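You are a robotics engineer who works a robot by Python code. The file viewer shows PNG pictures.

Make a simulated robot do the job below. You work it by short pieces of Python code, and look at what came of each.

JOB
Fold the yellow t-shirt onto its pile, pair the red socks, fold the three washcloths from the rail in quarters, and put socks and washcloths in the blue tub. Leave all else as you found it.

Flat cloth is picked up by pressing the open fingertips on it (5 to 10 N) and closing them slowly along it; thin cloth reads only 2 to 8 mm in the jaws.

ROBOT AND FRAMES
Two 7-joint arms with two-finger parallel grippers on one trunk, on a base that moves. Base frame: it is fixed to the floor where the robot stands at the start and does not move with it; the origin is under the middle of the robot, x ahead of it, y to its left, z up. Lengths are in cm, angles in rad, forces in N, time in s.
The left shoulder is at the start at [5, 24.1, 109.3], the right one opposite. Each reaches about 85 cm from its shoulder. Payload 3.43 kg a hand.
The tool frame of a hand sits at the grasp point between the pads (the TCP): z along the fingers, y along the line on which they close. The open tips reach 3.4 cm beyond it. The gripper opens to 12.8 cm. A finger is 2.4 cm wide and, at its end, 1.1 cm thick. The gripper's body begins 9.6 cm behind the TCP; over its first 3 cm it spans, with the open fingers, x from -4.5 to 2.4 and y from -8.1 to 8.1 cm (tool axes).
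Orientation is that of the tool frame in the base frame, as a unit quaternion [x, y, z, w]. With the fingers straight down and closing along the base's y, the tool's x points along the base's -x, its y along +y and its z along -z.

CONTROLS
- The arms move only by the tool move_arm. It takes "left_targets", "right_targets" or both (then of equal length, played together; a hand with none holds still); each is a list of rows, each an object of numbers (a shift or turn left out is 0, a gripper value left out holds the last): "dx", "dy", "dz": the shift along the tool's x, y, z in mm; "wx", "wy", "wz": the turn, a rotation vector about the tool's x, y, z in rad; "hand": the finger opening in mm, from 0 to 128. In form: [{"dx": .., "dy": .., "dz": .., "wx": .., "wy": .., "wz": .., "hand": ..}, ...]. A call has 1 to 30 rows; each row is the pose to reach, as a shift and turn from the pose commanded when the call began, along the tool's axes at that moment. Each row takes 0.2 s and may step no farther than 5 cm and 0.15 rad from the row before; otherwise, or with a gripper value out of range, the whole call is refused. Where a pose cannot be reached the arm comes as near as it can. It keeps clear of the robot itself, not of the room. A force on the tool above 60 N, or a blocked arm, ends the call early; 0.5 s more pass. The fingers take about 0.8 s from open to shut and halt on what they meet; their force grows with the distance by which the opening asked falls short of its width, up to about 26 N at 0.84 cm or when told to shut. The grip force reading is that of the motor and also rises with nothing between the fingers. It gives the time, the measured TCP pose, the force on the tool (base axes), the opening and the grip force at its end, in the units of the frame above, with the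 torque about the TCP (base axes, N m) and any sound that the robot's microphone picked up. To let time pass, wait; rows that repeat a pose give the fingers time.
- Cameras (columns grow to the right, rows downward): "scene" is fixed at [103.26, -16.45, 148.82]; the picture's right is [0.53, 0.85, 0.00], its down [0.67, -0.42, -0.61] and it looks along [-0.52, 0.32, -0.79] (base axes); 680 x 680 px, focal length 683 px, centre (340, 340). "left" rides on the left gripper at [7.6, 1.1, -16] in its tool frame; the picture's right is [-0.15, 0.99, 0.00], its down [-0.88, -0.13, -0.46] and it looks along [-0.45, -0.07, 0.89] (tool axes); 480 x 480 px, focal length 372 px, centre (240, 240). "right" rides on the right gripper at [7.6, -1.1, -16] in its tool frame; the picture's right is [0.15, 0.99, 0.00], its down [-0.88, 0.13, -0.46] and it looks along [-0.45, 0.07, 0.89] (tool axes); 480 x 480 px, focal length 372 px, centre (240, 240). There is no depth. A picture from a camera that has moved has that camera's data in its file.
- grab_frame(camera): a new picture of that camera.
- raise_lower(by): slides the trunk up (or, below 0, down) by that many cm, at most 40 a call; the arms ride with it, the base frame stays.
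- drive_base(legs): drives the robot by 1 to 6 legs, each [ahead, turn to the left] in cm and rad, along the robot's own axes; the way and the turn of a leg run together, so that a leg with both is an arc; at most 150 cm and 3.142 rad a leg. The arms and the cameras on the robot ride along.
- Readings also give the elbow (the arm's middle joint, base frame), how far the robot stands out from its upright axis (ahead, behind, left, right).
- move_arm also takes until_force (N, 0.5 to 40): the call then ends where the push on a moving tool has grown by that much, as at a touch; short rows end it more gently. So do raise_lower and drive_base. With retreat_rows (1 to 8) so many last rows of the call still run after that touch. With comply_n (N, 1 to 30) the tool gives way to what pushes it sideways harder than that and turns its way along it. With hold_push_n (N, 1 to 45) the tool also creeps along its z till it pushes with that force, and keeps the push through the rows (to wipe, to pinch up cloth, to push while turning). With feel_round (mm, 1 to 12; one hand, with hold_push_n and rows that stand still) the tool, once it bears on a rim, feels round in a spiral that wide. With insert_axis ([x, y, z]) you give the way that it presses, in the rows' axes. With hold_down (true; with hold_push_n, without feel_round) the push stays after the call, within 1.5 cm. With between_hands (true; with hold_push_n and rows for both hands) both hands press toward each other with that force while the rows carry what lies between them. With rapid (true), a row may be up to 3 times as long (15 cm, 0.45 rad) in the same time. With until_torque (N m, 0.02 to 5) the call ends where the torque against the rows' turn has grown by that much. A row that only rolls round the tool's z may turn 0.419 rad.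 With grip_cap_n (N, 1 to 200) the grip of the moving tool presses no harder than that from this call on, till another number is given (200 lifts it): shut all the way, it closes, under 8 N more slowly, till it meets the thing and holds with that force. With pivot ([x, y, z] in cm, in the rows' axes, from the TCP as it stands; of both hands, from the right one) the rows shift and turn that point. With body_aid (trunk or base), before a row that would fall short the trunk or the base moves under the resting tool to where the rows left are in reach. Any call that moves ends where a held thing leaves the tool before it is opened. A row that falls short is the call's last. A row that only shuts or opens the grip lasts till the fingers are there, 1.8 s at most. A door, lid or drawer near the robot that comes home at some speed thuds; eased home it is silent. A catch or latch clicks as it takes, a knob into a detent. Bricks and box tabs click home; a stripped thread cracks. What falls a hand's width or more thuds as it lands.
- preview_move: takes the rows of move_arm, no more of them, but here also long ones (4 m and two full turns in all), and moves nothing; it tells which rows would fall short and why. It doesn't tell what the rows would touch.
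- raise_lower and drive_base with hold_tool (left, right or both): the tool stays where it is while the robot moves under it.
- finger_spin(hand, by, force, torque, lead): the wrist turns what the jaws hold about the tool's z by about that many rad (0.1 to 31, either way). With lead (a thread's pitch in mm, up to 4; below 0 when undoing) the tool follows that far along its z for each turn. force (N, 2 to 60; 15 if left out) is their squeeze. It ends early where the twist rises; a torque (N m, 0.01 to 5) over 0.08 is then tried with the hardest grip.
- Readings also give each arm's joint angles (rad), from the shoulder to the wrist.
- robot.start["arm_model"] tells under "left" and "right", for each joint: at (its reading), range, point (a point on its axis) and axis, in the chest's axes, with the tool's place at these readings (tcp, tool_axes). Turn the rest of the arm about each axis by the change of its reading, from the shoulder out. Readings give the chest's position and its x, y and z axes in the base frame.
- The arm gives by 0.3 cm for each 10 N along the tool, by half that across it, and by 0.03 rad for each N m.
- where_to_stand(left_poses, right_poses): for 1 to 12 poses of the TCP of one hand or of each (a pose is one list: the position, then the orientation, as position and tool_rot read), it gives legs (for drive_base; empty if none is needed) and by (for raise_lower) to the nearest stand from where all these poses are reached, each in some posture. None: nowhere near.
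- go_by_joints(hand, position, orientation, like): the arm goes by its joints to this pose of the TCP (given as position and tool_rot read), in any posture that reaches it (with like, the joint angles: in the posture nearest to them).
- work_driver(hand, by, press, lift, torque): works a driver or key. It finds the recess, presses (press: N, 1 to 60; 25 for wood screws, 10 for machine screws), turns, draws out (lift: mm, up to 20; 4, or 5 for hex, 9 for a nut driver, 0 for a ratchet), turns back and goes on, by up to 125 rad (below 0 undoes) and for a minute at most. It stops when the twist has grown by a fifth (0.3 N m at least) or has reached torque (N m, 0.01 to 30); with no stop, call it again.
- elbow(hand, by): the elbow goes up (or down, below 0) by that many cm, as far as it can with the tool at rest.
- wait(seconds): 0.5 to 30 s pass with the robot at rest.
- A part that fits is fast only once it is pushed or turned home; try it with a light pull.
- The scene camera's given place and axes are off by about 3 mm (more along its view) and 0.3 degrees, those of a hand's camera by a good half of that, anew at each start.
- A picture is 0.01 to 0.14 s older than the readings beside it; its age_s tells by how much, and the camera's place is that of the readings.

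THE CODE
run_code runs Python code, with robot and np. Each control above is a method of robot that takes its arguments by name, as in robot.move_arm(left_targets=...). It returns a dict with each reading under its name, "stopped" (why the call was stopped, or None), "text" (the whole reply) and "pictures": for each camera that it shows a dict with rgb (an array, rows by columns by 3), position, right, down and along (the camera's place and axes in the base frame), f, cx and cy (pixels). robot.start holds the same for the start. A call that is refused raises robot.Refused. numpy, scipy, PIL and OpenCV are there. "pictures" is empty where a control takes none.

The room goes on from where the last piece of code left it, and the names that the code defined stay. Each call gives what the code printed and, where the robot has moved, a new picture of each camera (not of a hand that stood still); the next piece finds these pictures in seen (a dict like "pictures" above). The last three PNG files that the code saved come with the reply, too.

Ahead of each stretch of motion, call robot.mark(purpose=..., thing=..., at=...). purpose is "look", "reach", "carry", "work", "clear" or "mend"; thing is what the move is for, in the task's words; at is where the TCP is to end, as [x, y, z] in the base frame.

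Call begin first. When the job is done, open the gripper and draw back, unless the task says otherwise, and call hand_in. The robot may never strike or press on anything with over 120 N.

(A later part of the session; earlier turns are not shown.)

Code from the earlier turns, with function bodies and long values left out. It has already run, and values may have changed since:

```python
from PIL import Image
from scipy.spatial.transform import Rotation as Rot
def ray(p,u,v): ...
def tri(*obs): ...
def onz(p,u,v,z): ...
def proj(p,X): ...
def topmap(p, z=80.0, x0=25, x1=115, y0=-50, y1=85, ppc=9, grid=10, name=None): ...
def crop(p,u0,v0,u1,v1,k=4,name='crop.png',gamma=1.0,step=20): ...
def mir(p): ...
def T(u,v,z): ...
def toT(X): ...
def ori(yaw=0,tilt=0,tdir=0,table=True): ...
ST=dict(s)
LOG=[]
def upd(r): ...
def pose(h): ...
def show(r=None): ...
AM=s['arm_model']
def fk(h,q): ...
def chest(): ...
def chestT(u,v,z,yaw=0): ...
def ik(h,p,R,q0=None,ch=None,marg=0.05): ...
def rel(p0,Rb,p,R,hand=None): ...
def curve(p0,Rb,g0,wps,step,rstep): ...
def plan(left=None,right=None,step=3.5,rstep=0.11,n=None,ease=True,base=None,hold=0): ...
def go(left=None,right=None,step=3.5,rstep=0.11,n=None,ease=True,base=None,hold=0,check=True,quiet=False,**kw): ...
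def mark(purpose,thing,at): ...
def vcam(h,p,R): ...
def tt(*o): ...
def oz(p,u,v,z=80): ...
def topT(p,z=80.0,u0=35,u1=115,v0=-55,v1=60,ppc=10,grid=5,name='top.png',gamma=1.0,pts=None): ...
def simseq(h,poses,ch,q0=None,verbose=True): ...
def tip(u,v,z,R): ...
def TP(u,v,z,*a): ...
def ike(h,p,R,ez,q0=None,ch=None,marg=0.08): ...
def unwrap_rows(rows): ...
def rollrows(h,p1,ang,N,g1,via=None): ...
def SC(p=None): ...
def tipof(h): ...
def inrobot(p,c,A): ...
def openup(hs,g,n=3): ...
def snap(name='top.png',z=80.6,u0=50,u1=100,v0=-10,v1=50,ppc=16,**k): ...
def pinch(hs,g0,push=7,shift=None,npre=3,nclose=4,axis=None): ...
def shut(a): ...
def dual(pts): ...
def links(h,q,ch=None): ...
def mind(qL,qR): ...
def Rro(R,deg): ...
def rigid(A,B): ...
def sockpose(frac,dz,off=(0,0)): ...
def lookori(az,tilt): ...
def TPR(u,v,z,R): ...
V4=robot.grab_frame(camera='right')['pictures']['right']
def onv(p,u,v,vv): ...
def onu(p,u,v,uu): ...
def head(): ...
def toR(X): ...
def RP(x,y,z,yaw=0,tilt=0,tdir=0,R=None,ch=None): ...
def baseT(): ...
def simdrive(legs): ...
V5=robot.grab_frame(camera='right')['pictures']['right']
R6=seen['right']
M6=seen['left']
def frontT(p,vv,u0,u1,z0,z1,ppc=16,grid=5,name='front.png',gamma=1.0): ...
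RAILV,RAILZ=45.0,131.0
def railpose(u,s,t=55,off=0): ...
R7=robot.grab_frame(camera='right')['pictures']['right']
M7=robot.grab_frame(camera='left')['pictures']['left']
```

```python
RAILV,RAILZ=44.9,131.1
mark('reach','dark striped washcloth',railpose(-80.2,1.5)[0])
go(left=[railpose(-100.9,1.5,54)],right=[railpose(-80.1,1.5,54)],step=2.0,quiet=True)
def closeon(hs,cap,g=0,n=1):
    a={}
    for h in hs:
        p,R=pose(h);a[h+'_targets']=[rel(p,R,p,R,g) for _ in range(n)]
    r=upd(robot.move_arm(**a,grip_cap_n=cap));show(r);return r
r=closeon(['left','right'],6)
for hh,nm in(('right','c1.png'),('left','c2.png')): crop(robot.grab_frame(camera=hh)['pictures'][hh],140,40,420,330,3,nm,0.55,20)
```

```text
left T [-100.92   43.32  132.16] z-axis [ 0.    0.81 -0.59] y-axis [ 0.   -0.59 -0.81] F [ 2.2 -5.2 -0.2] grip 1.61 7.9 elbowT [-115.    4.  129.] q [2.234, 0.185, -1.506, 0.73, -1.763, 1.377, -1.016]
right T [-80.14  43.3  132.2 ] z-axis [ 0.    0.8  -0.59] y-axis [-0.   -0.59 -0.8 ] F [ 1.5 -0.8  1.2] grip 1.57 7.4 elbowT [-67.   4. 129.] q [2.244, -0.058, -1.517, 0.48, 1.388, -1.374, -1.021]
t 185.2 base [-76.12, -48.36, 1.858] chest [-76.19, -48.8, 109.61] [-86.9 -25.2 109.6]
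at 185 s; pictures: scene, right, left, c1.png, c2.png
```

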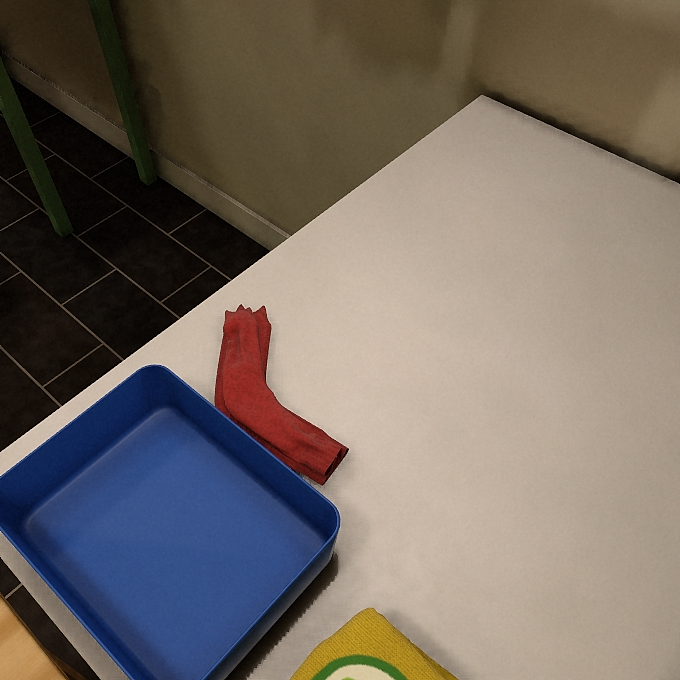

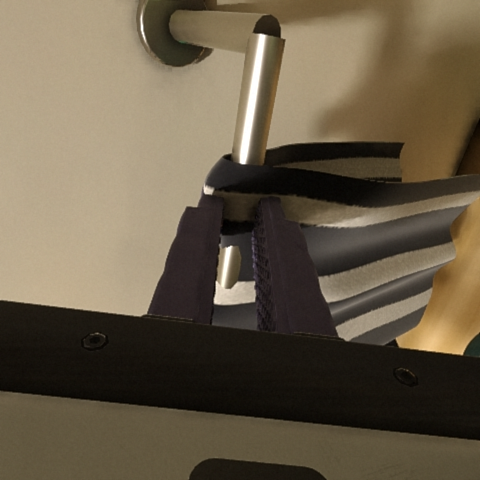

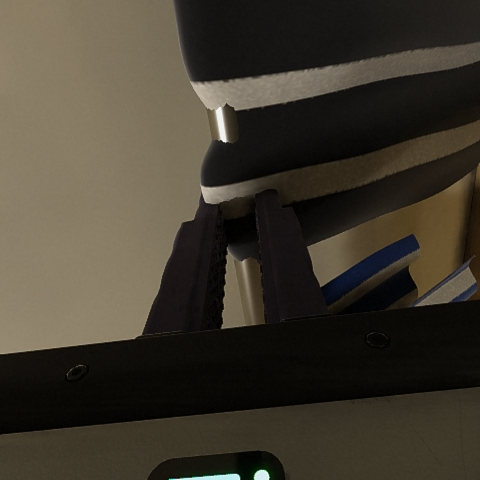

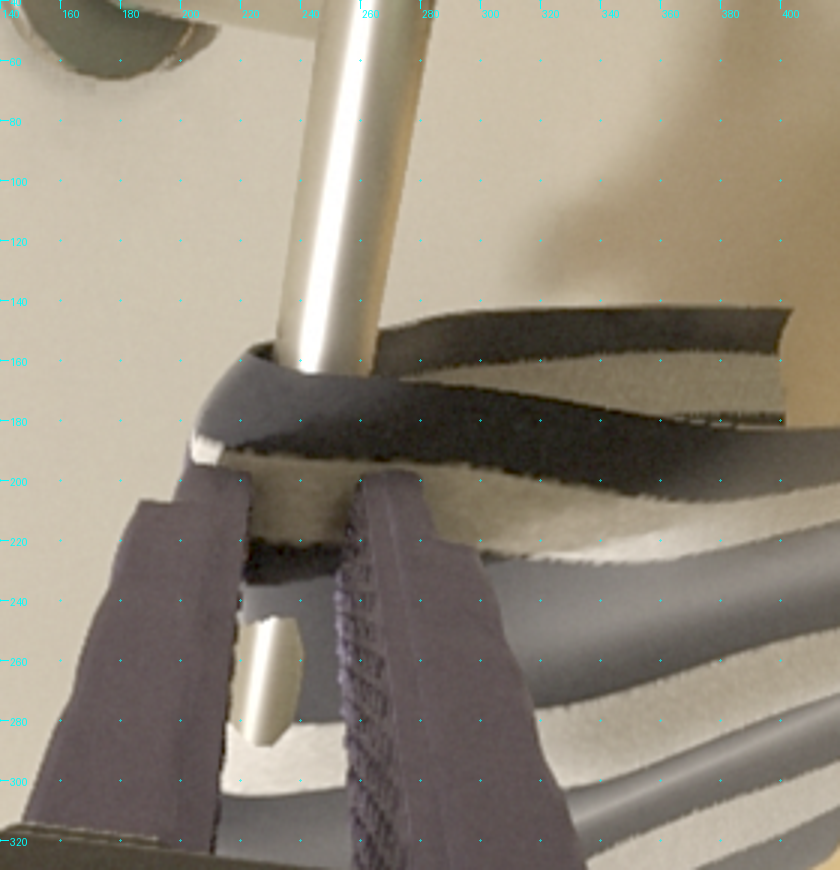

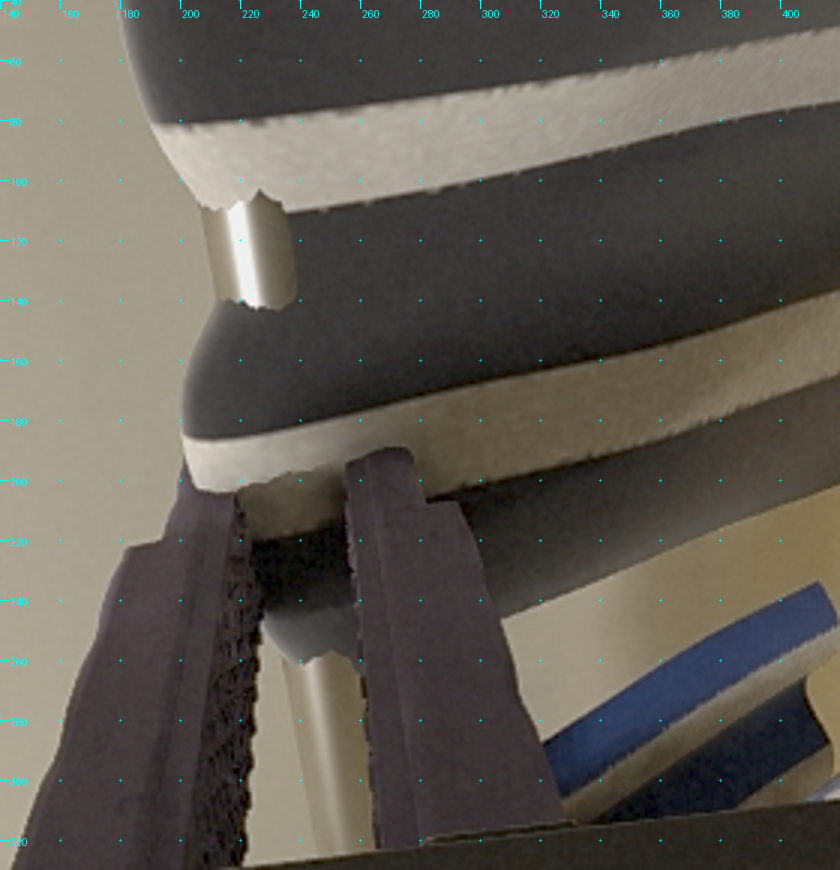

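```python
R8=seen['right'];M8=seen['left']
print(proj(R8,T(-78,40.9,107.8)).round(),proj(R8,T(-77.5,48.3,111)).round())
print(r['text'])
crop(R8,170,120,480,300,4,'c1.png',0.55,20)
crop(M8,170,150,330,280,8,'c2.png',0.4,20)
```

```text
[506. 172.] [403. 142.]
time: 185.2
left_position: [-109.06, 12.98, 132.16]
left_tool_rot: [0.882, 0.128, -0.064, -0.449]
left_force: [3.6, -4.4, -0.2]
left_mean force: [1.91, -2.23, -0.28]
left_moment: [0.21, 0.14, 0.21]
left_grip_width: 1.61
left_gripper_force: 7.9
left_joint angles: [2.234, 0.185, -1.506, 0.73, -1.763, 1.377, -1.016]
left_elbow: [-111.2, -28.7, 128.7]
right_position: [-89.12, 18.84, 132.2]
right_tool_rot: [0.883, 0.127, -0.064, -0.446]
right_force: [1.7, -0.3, 1.2]
right_mean force: [1.59, 1.33, 0.96]
right_moment: [-0.34, 0.2, 0.28]
right_grip_width: 1.57
right_gripper_force: 7.4
right_joint angles: [2.244, -0.058, -1.517, 0.48, 1.388, -1.374, -1.021]
right_elbow: [-64.9, -15.2, 129.0]
left joints allow a turn about the tool's z of: [1.92, -4.014]
right joints allow a turn about the tool's z of: [4.014, -1.92]
trunk travel left (down, up): [-26.8, 13.3]
robot x, y, heading: [-76.12, -48.36, 1.858]
stands out: [72.0, 28.0, 34.0, 29.0]
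chest position: [-76.19, -48.8, 109.61]
chest axes: [[-0.2838, 0.9589, 0.0002], [-0.9589, -0.2838, -0.0001], [0.0, -0.0002, 1.0]]
at 185 s; pictures: c1.png, c2.png
```

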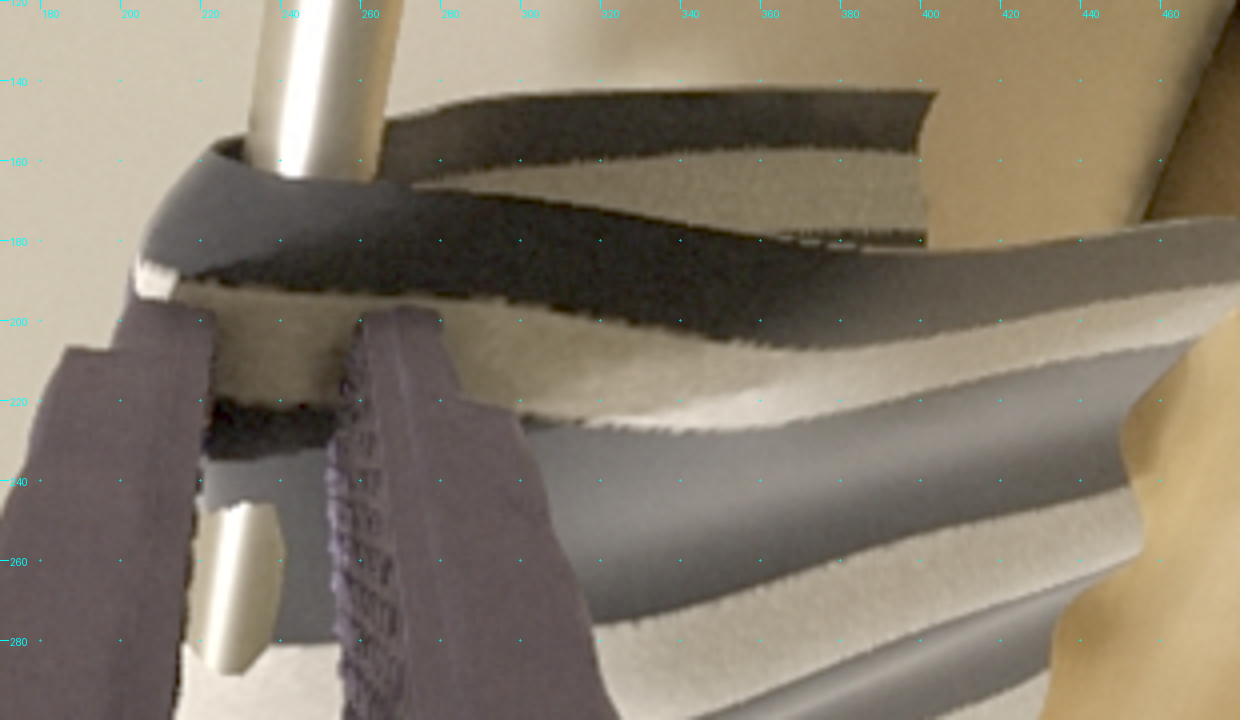

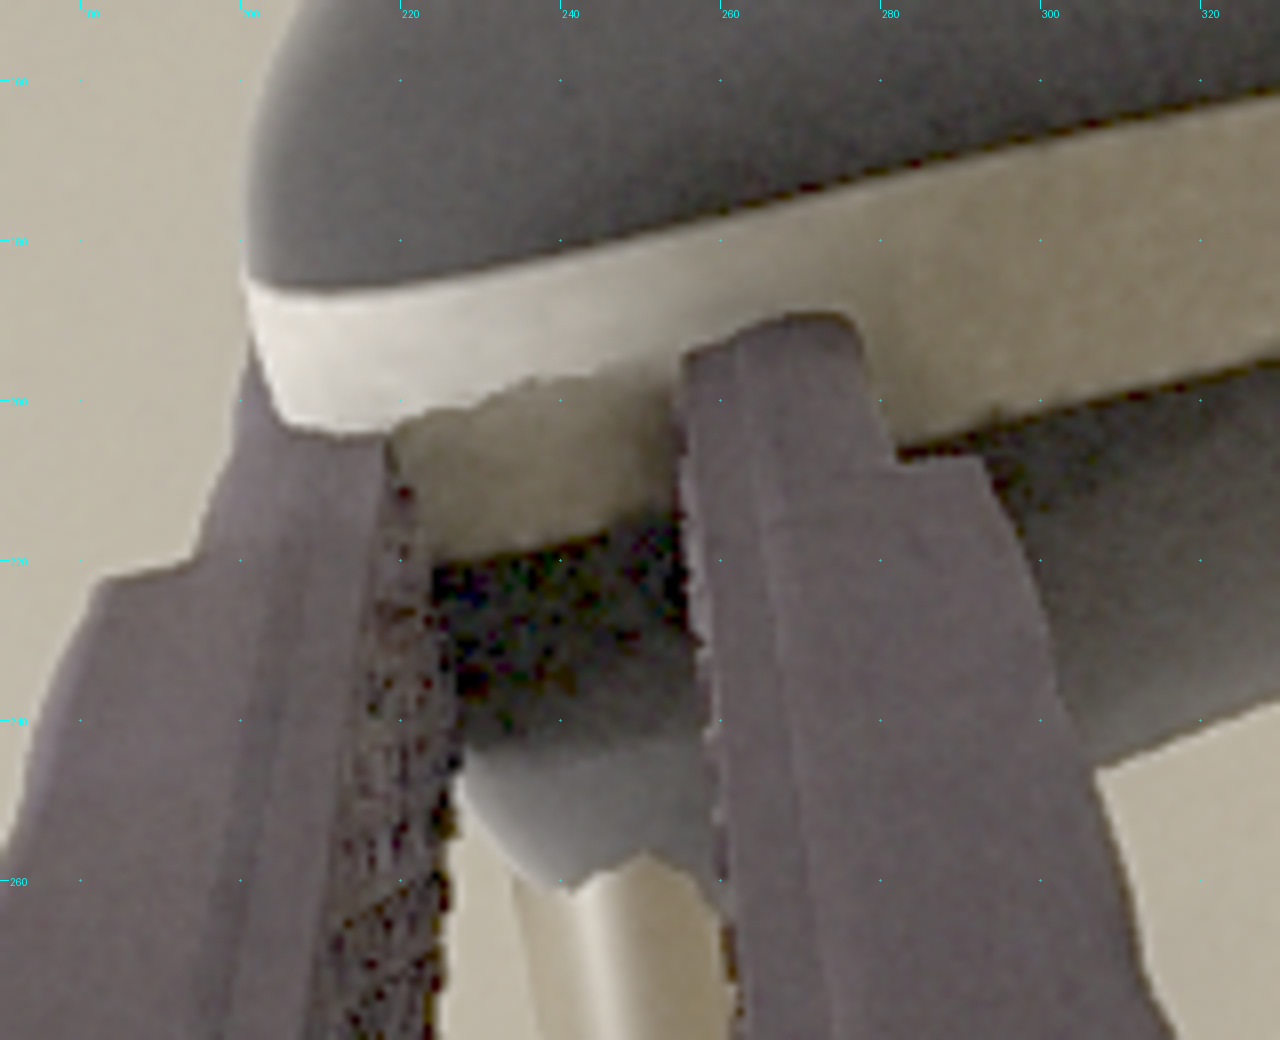

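```python
mark('clear','dark striped washcloth',railpose(-80.2,-12)[0])
a={}
for h in('left','right'):
    p,R=pose(h);a[h+'_targets']=[rel(p,R,p,R,45)]
upd(robot.move_arm(**a,grip_cap_n=200))
go(left=[railpose(-100.9,-12,54)],right=[railpose(-80.1,-12,54)],step=3)
Sx=SC(robot.grab_frame(camera='scene')['pictures']['scene'])
crop(Sx,0,0,680,260,2,'c1.png',0.5,40)
print([onv(Sx,u,v,54) for u,v in[(330,0),(385,60),(440,0),(560,0),(680,0),(680,100),(140,60)]])
```

```text
left T [-100.91   32.37  140.13] z-axis [ 0.    0.81 -0.59] y-axis [ 0.   -0.59 -0.81] F [ 1.1 -1.5  0. ] grip 4.48 0.1 elbowT [-117.   -1.  133.] q [2.438, 0.265, -1.442, 0.909, -1.693, 1.613, -0.932]
right T [-80.12  32.38 140.13] z-axis [-0.    0.81 -0.59] y-axis [-0.   -0.59 -0.81] F [1.6 0.5 1.5] grip 4.48 0.0 elbowT [-63.  -1. 134.] q [2.456, 0.068, -1.466, 0.756, 1.457, -1.595, -0.881]
t 188.1 base [-76.12, -48.36, 1.858] chest [-76.19, -48.77, 109.64] [-86.9 -25.2 109.6]
[array([ 2.3, 54. , 83.9]), array([16.8, 54. , 76.9]), array([28. , 54. , 92.2]), array([49.5, 54. , 99. ]), array([ 66.3,  54. , 104.4]), array([71.6, 54. , 91.6]), array([-72.5,  54. ,  42.8])]
at 188 s; pictures: scene, right, left, c1.png
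```

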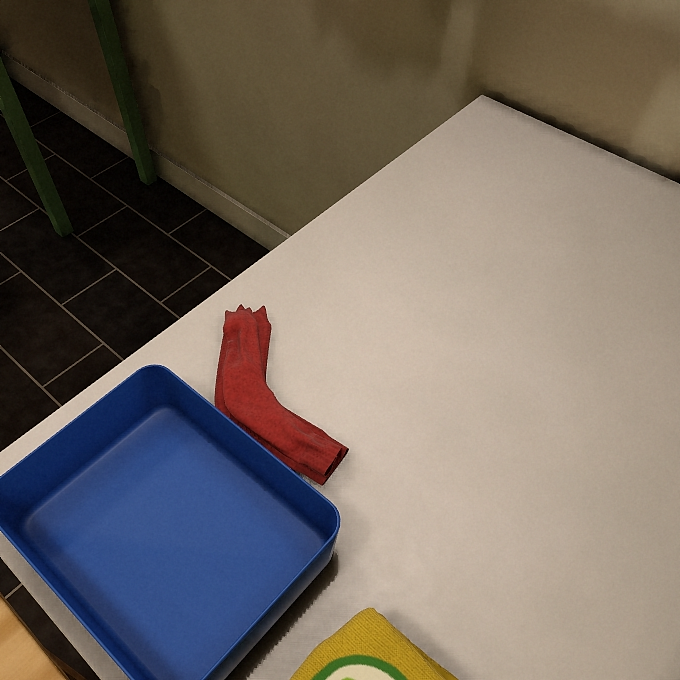

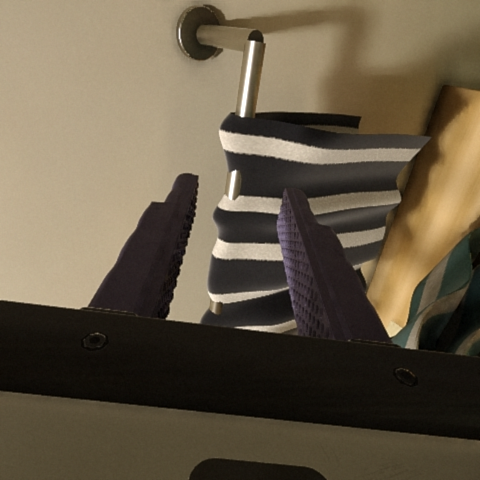

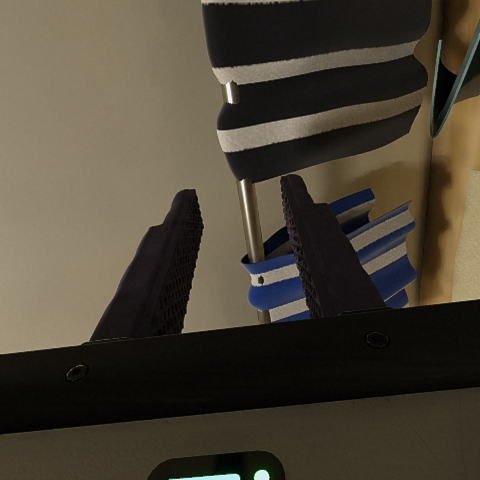

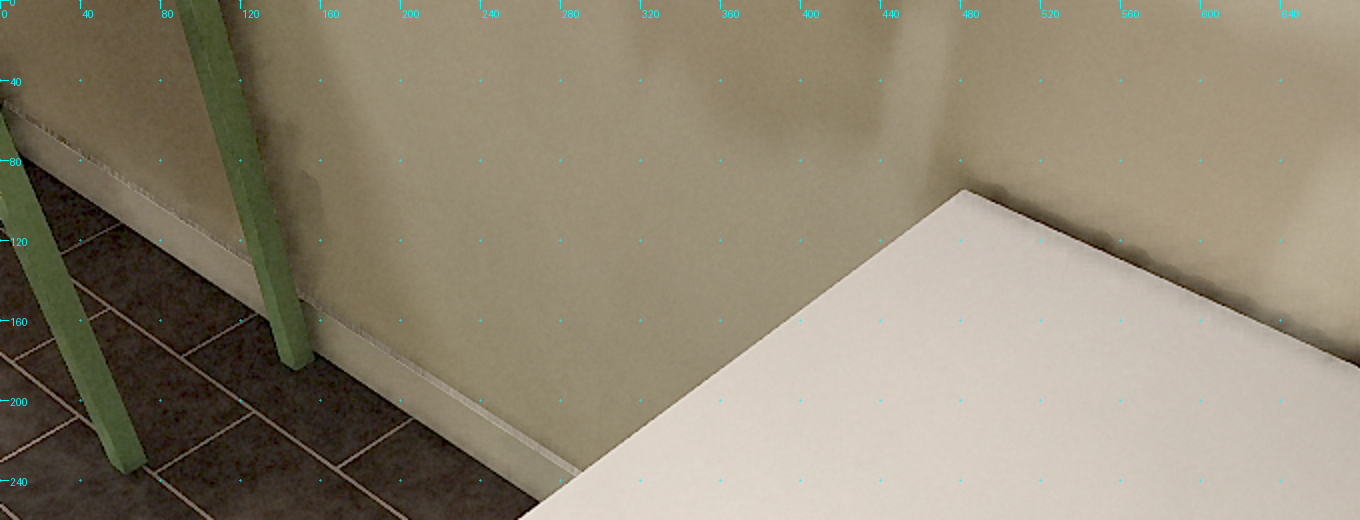

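```python
legs=[[-22,0],[0,-np.radians(62)]];simdrive(legs)
mark('look','rail with washcloths',T(-34,-20,140))
r=upd(robot.drive_base(legs=legs));show(r);print(baseT())
R9=robot.grab_frame(camera='right')['pictures']['right'];M9=robot.grab_frame(camera='left')['pictures']['left']
Image.fromarray(np.rot90(R9['rgb'],-1)).resize((960,960),Image.LANCZOS).save('c1.png')
Image.fromarray(np.rot90(M9['rgb'],-1)).resize((960,960),Image.LANCZOS).save('c2.png')
```

```text
[-86.9 -47.2] 90.0
[-86.9 -47.2] 28.0
left T [-42.46  -8.05 140.09] z-axis [ 0.72  0.37 -0.59] y-axis [-0.52 -0.27 -0.81] F [-1.6 -2.6 -0.8] grip 4.48 0.0 elbowT [-79.  -9. 133.] q [2.438, 0.265, -1.442, 0.913, -1.693, 1.613, -0.93]
right T [-32.74 -26.42 140.1 ] z-axis [ 0.72  0.38 -0.59] y-axis [-0.52 -0.27 -0.81] F [ 0.1 -0.2  0.1] grip 4.48 0.1 elbowT [-54. -57. 134.] q [2.454, 0.066, -1.464, 0.757, 1.452, -1.595, -0.887]
t 192.5 base [-69.63, -69.68, 0.769] chest [-69.93, -69.97, 109.64] [-86.9 -47.3 109.6]
(array([-86.9, -47.3]), np.float64(27.8))
at 193 s; pictures: scene, right, left, c1.png, c2.png
```

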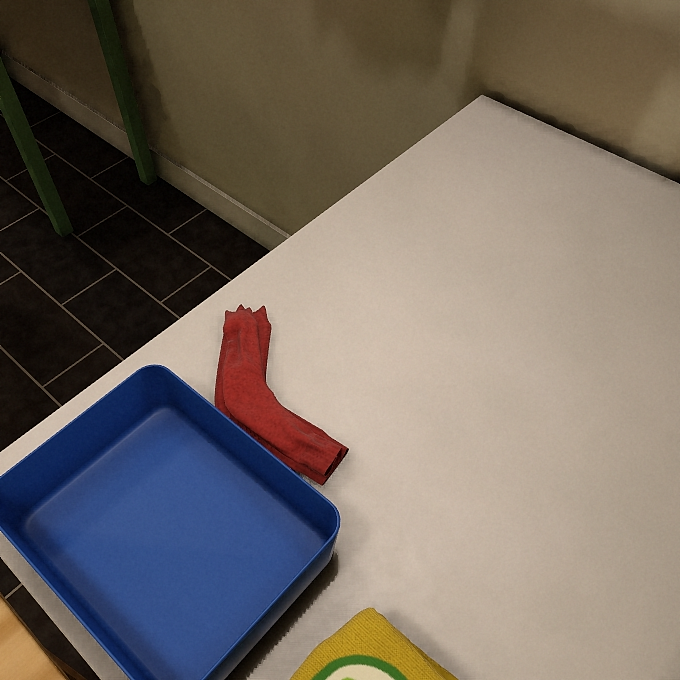

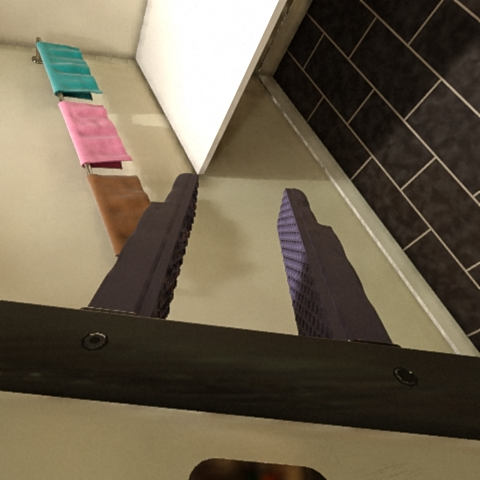

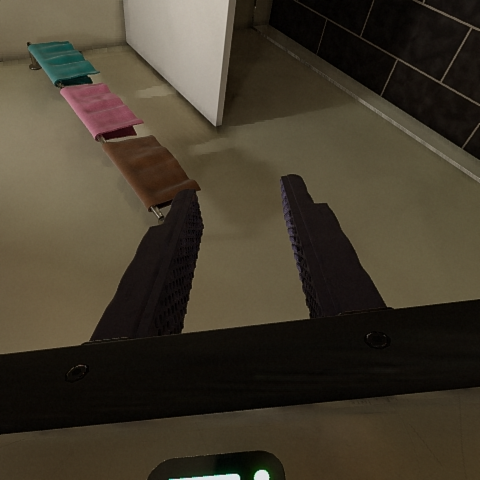

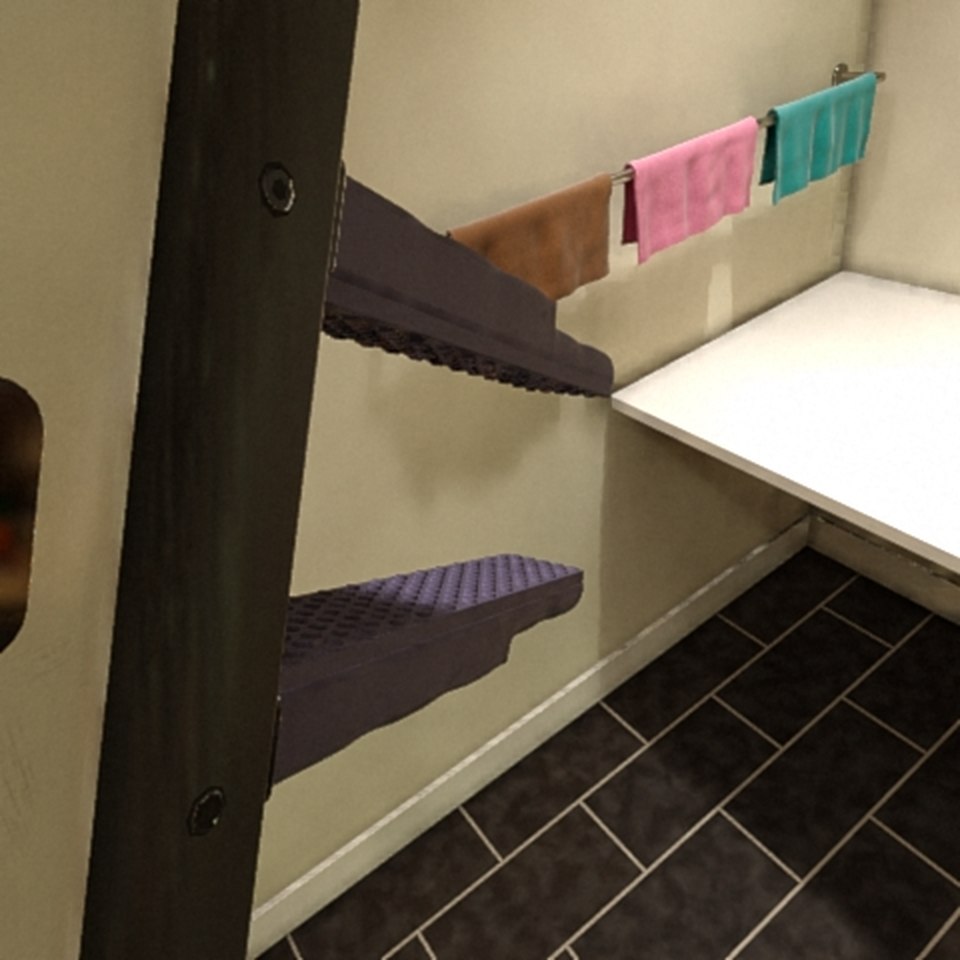

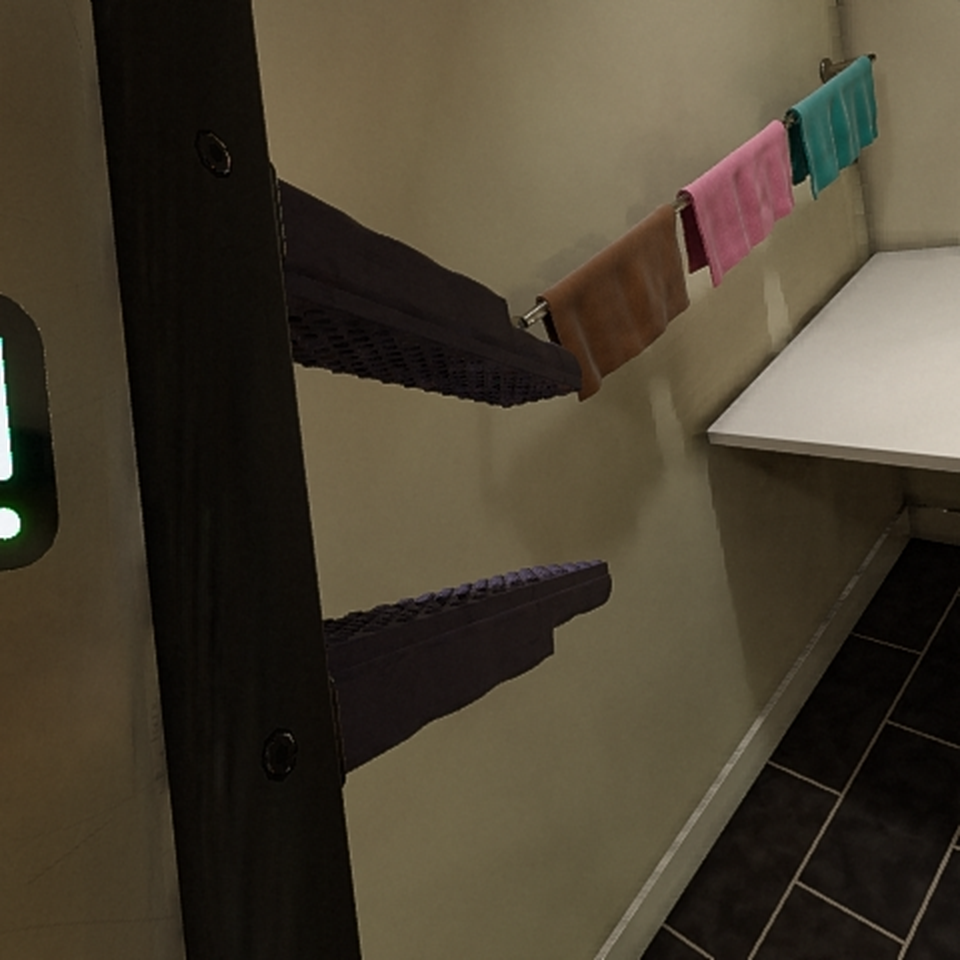

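```python
crop(R9,20,20,190,270,5,'c1.png',0.8,20);crop(M9,10,25,220,235,5,'c2.png',0.55,20)
```

```text
at 193 s; pictures: c1.png, c2.png
```

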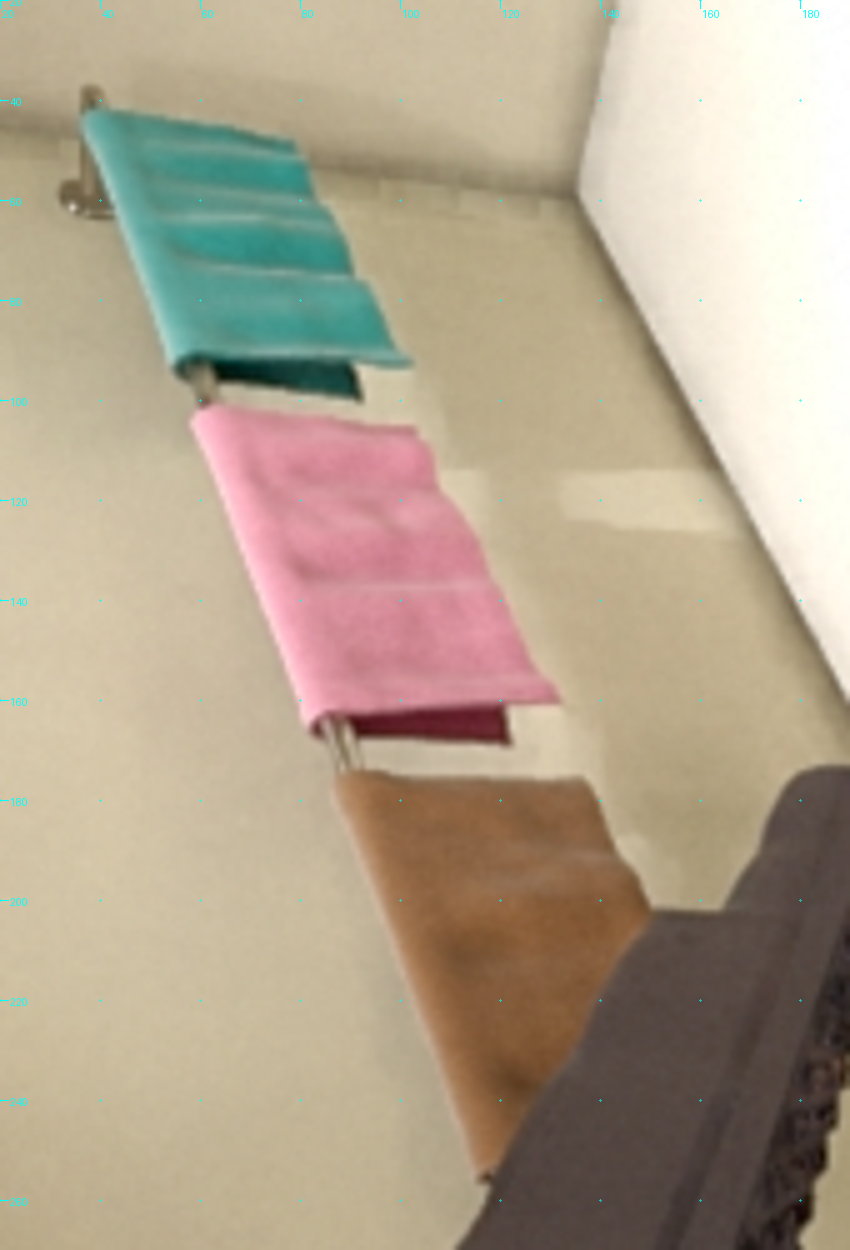

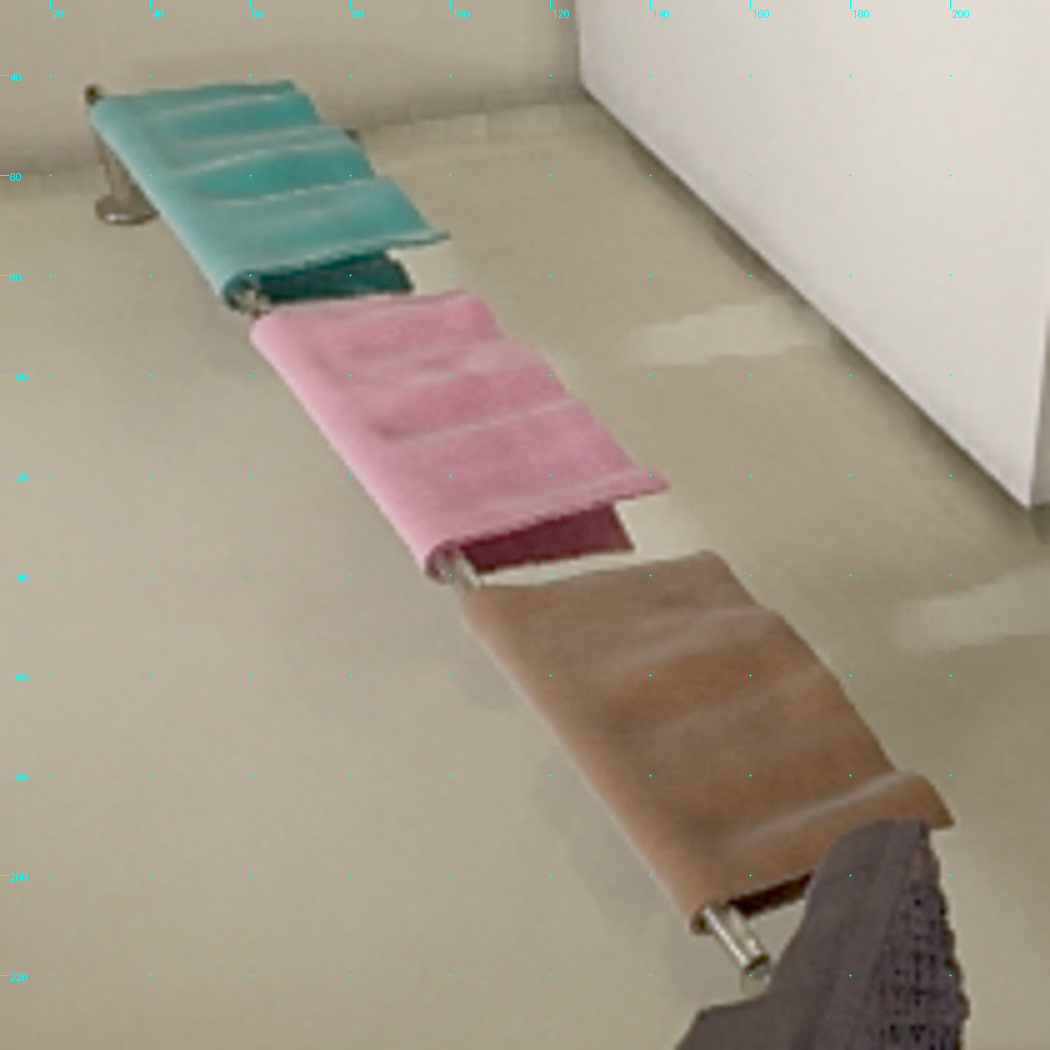

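```python
for n,a_,b_ in [('teal FL',(102.5,92.5),(100,72)),('teal BL',(92.5,100),(92.5,83)),('teal FR',(79,48),(68.5,41.5)),('teal topL',(58,93),(58,83)),('teal topR',(38,43),(30,45)),
 ('pink FL',(132,160.5),(143.5,122)),('pink BL',(122,169),(137,135)),('pink FR',(103,105.5),(104.5,83.5)),('pink topL',(86,164),(99,136)),('pink topR',(61,102),(62,88)),
 ('brown FR',(137,175.5),(152,135)),('brown topR',(89,175),(104,142)),('brown topL',(117,255),(150,208)),('rail end',(38.5,38),(28.5,43.5)),('flange',(36,59.5),(35,67)),('tblcorner',(198,174),(216,126))]:
    print(n,tt((R9,*a_),(M9,*b_)))
for vv in (45,46,47): print(onv(M9,161,218,vv),onv(M9,201,190,vv))
```

```text
teal FL (array([ 76. ,  45.2, 104.7]), array([0.14, 0.14]))
teal BL (array([ 76. ,  48.6, 107.8]), array([0.09, 0.09]))
teal FR (array([103.2,  45.9, 105.6]), array([0.07, 0.07]))
teal topL (array([ 76. ,  46.6, 119.2]), array([0.18, 0.18]))
teal topR (array([100.3,  44.3, 120. ]), array([0.33, 0.33]))
pink FL (array([ 41.7,  44.4, 105.6]), array([0.2, 0.2]))
pink BL (array([ 42.6,  49. , 107.7]), array([0.26, 0.26]))
pink FR (array([ 70.6,  46.6, 105.7]), array([0.31, 0.31]))
pink topL (array([ 42.7,  46.2, 119.2]), array([0.18, 0.18]))
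pink topR (array([ 68.6,  44.5, 120.1]), array([0.2, 0.2]))
brown FR (array([ 36.5,  45.8, 105.5]), array([0.17, 0.17]))
brown topR (array([ 35.6,  43.3, 120.4]), array([0.29, 0.29]))
brown topL (array([  9.3,  45.5, 120.4]), array([0.28, 0.28]))
rail end (array([108.6,  47.3, 118.5]), array([0.02, 0.02]))
flange (array([109.2,  56.5, 118.8]), array([0.37, 0.37]))
tblcorner (array([42.1, 53.2, 78.1]), array([0.26, 0.26]))
[  4.7  45.  119.6] [  8.7  45.  105.8]
[  5.5  46.  119.2] [  9.6  46.  105.1]
[  6.3  47.  118.7] [ 10.5  47.  104.5]
at 193 s; pictures: none, as the robot has not moved
```

```python
RAILV,RAILZ=45.6,119.9
def railpose(u,s,t=72,psi=0,off=0):
    R=ori(180,t,90);n=R.apply([0,1,0])
    R2=Rot.from_rotvec(n*np.radians(psi))*R
    if toT(R2.apply([0,0,1]))[0]*psi<0: R2=Rot.from_rotvec(-n*np.radians(psi))*R
    z0=R.apply([0,0,1]);z=R2.apply([0,0,1]);up=n if n[2]>0 else -n
    X=T(u,RAILV,RAILZ)+z*s/(z@z0 if s<0 else 1)*1.0+up*off if s<0 else T(u,RAILV,RAILZ)+z0*s+up*off
    return X-z*3.4,R2
def clear(h,q,ch):
    P=links(h,q,ch);X=toT(np.concatenate([np.linspace(P[i],P[i+1],12) for i in range(2)]))
    rail=np.where(X[:,0]>0,np.hypot(X[:,1]-RAILV,X[:,2]-RAILZ),99).min()
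    return 'wall %.0f rail %.0f'%(54-X[:,1].max(),rail)
def simtwo(Lw,Rw,ch,qL,qR):
    for l,r_ in zip(Lw,Rw):
        qL=simseq('left',[l[:2]],ch,qL);qR=simseq('right',[r_[:2]],ch,qR)
        def samp(P): return np.concatenate([np.linspace(P[i],P[i+1],15) for i in range(3)])
        d=np.linalg.norm(samp(links('left',qL,ch))[:,None]-samp(links('right',qR,ch))[None],axis=2).min()
        print('   L',clear('left',qL,ch),' arms %.0f'%d)
    return qL,qR
chB=chestT(8,-18,109.6,80);chA=chestT(19,2,109.6,45)
qL,qR=np.array(ST['left_joint angles']),np.array(ST['right_joint angles'])
print('brown');qL,qR=simtwo([railpose(11,-16,72,8),railpose(11,1.5,72,8)],[railpose(32,-16,72,0),railpose(32,1.5,72,0)],chB,qL,qR)
print('pink');qL1,qR1=simtwo([railpose(44,-6,70,35),railpose(44,1.5,70,35)],[railpose(65,-6,70,20),railpose(65,1.5,70,20)],chA,qL,qR)
print('teal');simtwo([railpose(77.5,-6,70,48),railpose(77.5,1.5,70,48)],[railpose(98.5,-6,70,42),railpose(98.5,1.5,70,42)],chA,qL1,qR1)
```

```text
brown
left [  8.3  27.2 125.9] err 0.00 elbow [-24.  12. 131.] maxv 12 [ 2.41  0.49 -1.47  2.1  -1.94  1.69  0.06]
right [ 32.   27.1 125.9] err 0.00 elbow [ 58.  -6. 123.] maxv 1 [ 2.29  0.91 -1.44  2.16  1.19 -1.35 -0.39]
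   L wall 42 rail 42  arms 25
left [ 10.5  43.8 120.5] err 0.00 elbow [-22.  17. 125.] maxv 17 [ 2.16  0.45 -1.69  1.77 -2.27  1.35 -0.07]
right [ 32.   43.8 120.5] err 0.00 elbow [ 54.   2. 121.] maxv 2 [ 2.03  0.67 -1.59  1.73  0.91 -1.04 -0.45]
   L wall 32 rail 25  arms 23
pink
left [ 37.8  37.3 122.9] err 0.00 elbow [  8.  44. 131.] maxv 48 [ 2.46  0.52 -1.41  2.34 -1.82  1.92  0.45]
right [ 61.7  37.  123. ] err 0.00 elbow [ 67. -10. 123.] maxv -9 [ 2.14  0.69 -1.51  1.95  1.1  -1.06 -0.59]
   L wall 10 rail 9  arms 25
left [ 42.   44.4 120.3] err 0.00 elbow [  8.  48. 128.] maxv 48 [ 2.32  0.62 -1.58  2.28 -2.09  1.75  0.33]
right [ 63.8  44.  120.5] err 0.00 elbow [ 67.  -4. 122.] maxv -4 [ 2.04  0.54 -1.57  1.74  0.99 -0.95 -0.6 ]
   L wall 6 rail 5  arms 23
teal
left [ 68.3  37.8 122.7] err 0.00 elbow [ 26.  39. 126.] maxv 47 [ 2.15 -0.01 -1.64  1.42 -2.31  1.34  0.19]
right [ 90.8  37.6 122.8] err 0.00 elbow [ 68.  -7. 120.] maxv -5 [ 2.    0.65 -1.66  1.25  0.98 -0.79 -0.94]
   L wall 15 rail 9  arms 18
left [ 75.   44.9 120.2] err 0.00 elbow [ 29.  39. 123.] maxv 39 [ 2.02 -0.1  -1.71  1.04 -2.36  1.08  0.06]
right [ 96.2  44.6 120.3] err 0.00 elbow [ 65.   3. 118.] maxv 3 [ 1.87  0.32 -1.61  0.62  1.17 -0.59 -1.29]
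   L wall 15 rail 8  arms 17
at 193 s; pictures: none, as the robot has not moved
```

```python
import time
show()
```

```text
left T [-42.46  -8.05 140.09] z-axis [ 0.72  0.37 -0.59] y-axis [-0.52 -0.27 -0.81] F [-1.6 -2.6 -0.8] grip 4.48 0.0 elbowT [-79.  -9. 133.] q [2.438, 0.265, -1.442, 0.913, -1.693, 1.613, -0.93]
right T [-32.74 -26.42 140.1 ] z-axis [ 0.72  0.38 -0.59] y-axis [-0.52 -0.27 -0.81] F [ 0.1 -0.2  0.1] grip 4.48 0.1 elbowT [-54. -57. 134.] q [2.454, 0.066, -1.464, 0.757, 1.452, -1.595, -0.887]
t 192.5 base [-69.63, -69.68, 0.769] chest [-69.93, -69.97, 109.64] [-86.9 -47.3 109.6]
at 193 s; pictures: none, as the robot has not moved
```

```python
P={c:robot.grab_frame(camera=c)['pictures'][c] for c in ('scene','left','right')}
Image.fromarray(P['scene']['rgb']).resize((1020,1020),Image.BICUBIC).save('s.png')
Image.fromarray(np.hstack([P['left']['rgb'],P['right']['rgb']])).resize((1440,720),Image.BICUBIC).save('lr.png')
Image.fromarray(R9['rgb']).resize((960,960),Image.BICUBIC).save('r9.png')
```

```text
at 193 s; pictures: s.png, lr.png, r9.png
```

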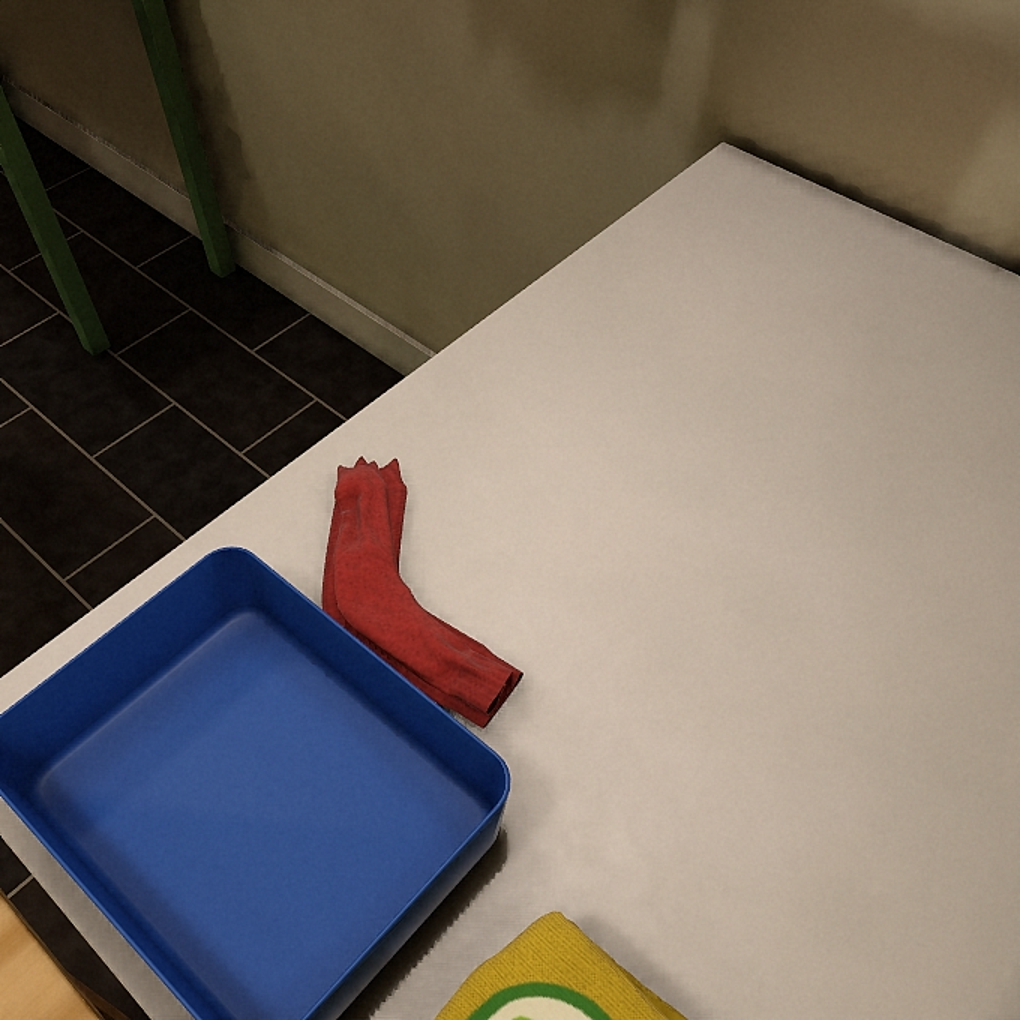

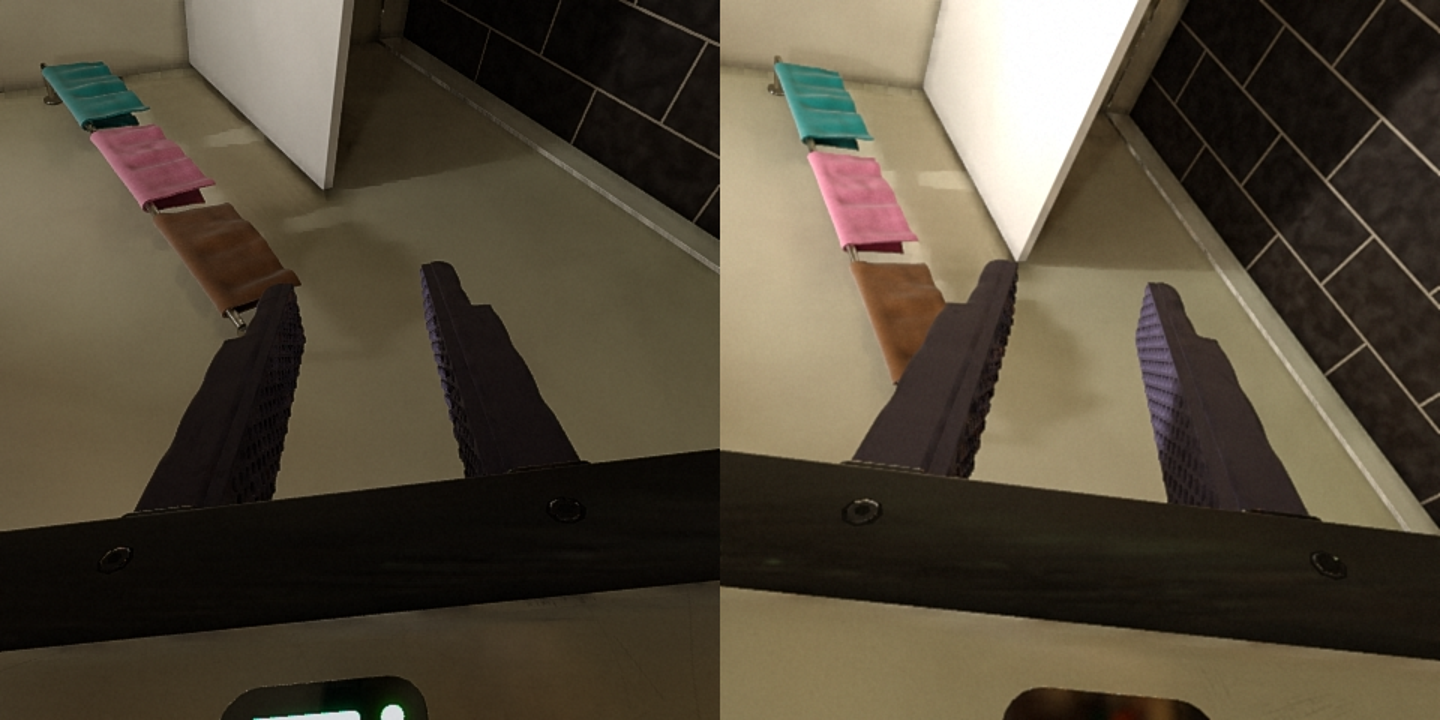

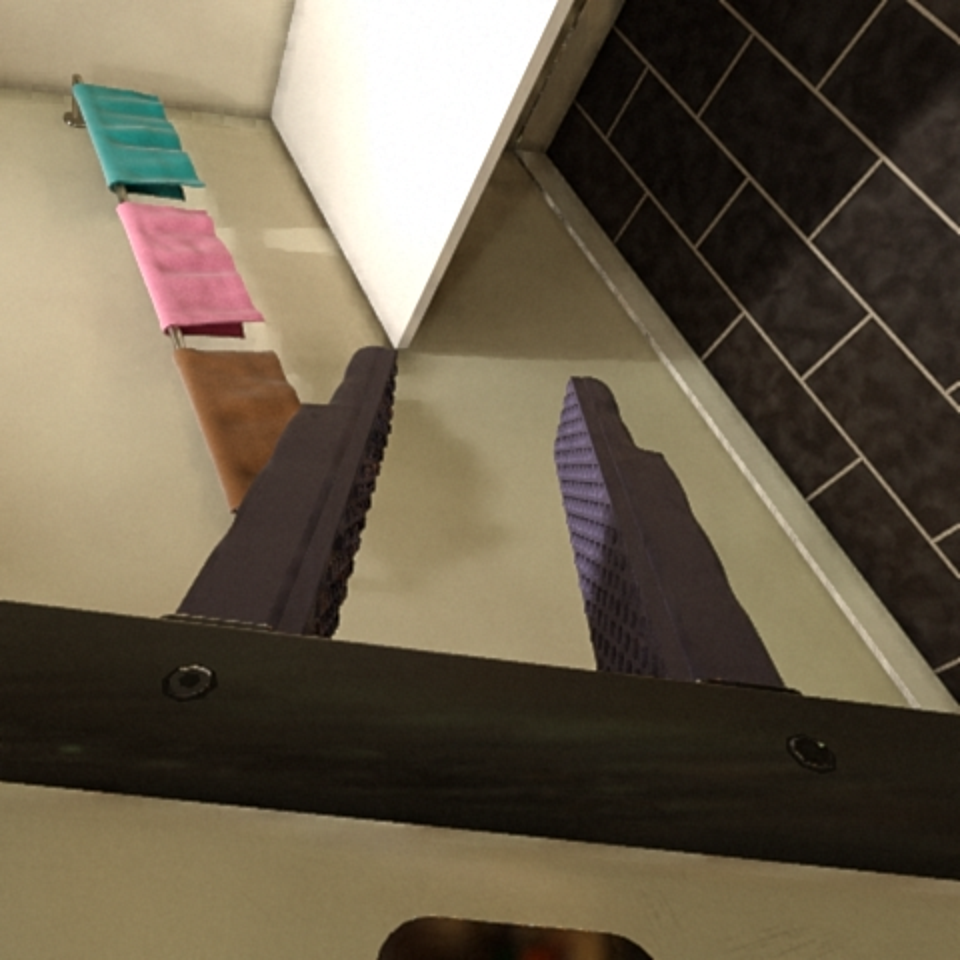

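```python
for h in ('left','right'):
    print(h,[toT(x).round(1) for x in links(h,np.array(ST[h+'_joint angles']))], np.array(AM[h]['range']).round(2).tolist())
print(LOG[-1].keys())
print(robot.wait.__doc__)
print({k:v for k,v in ST.items() if 'out' in k or 'trunk' in k or 'lift' in k})
```

```text
left [array([-93.7, -23.6, 109.6]), array([-79.4,  -9.1, 133. ]), array([-59.3, -17. , 154. ]), array([-49.6, -11.9, 146. ])] [[-1.15, 2.97], [-0.4, 2.57], [-2.57, 2.57], [0.03, 2.51], [-2.86, 2.86], [-2.01, 2.01], [-3.0, 3.0]]
right [array([-71.2, -66.3, 109.6]), array([-53.9, -57.2, 133.8]), array([-49.7, -35.3, 153.9]), array([-40. , -30.2, 146. ])] [[-1.15, 2.97], [-0.4, 2.57], [-2.57, 2.57], [0.03, 2.51], [-2.86, 2.86], [-2.01, 2.01], [-3.0, 3.0]]
dict_keys(['stopped', 'text', 'time', 'left_position', 'left_tool_rot', 'left_force', 'left_moment', 'left_grip_width', 'left_gripper_force', 'left_joint angles', 'left_elbow', 'right_position', 'right_tool_rot', 'right_force', 'right_moment', 'right_grip_width', 'right_gripper_force', 'right_joint angles', 'right_elbow', 'trunk travel left (down, up)', 'robot x, y, heading', 'stands out', 'chest position', 'chest axes', 'pictures'])
None
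{'trunk travel left (down, up)': [-26.8, 13.3], 'stands out': [62.0, 28.0, 37.0, 31.0], "right joints allow a turn about the tool's z of": [3.84, -2.094], "left joints allow a turn about the tool's z of": [1.92, -3.84]}
at 193 s; pictures: none, as the robot has not moved
```

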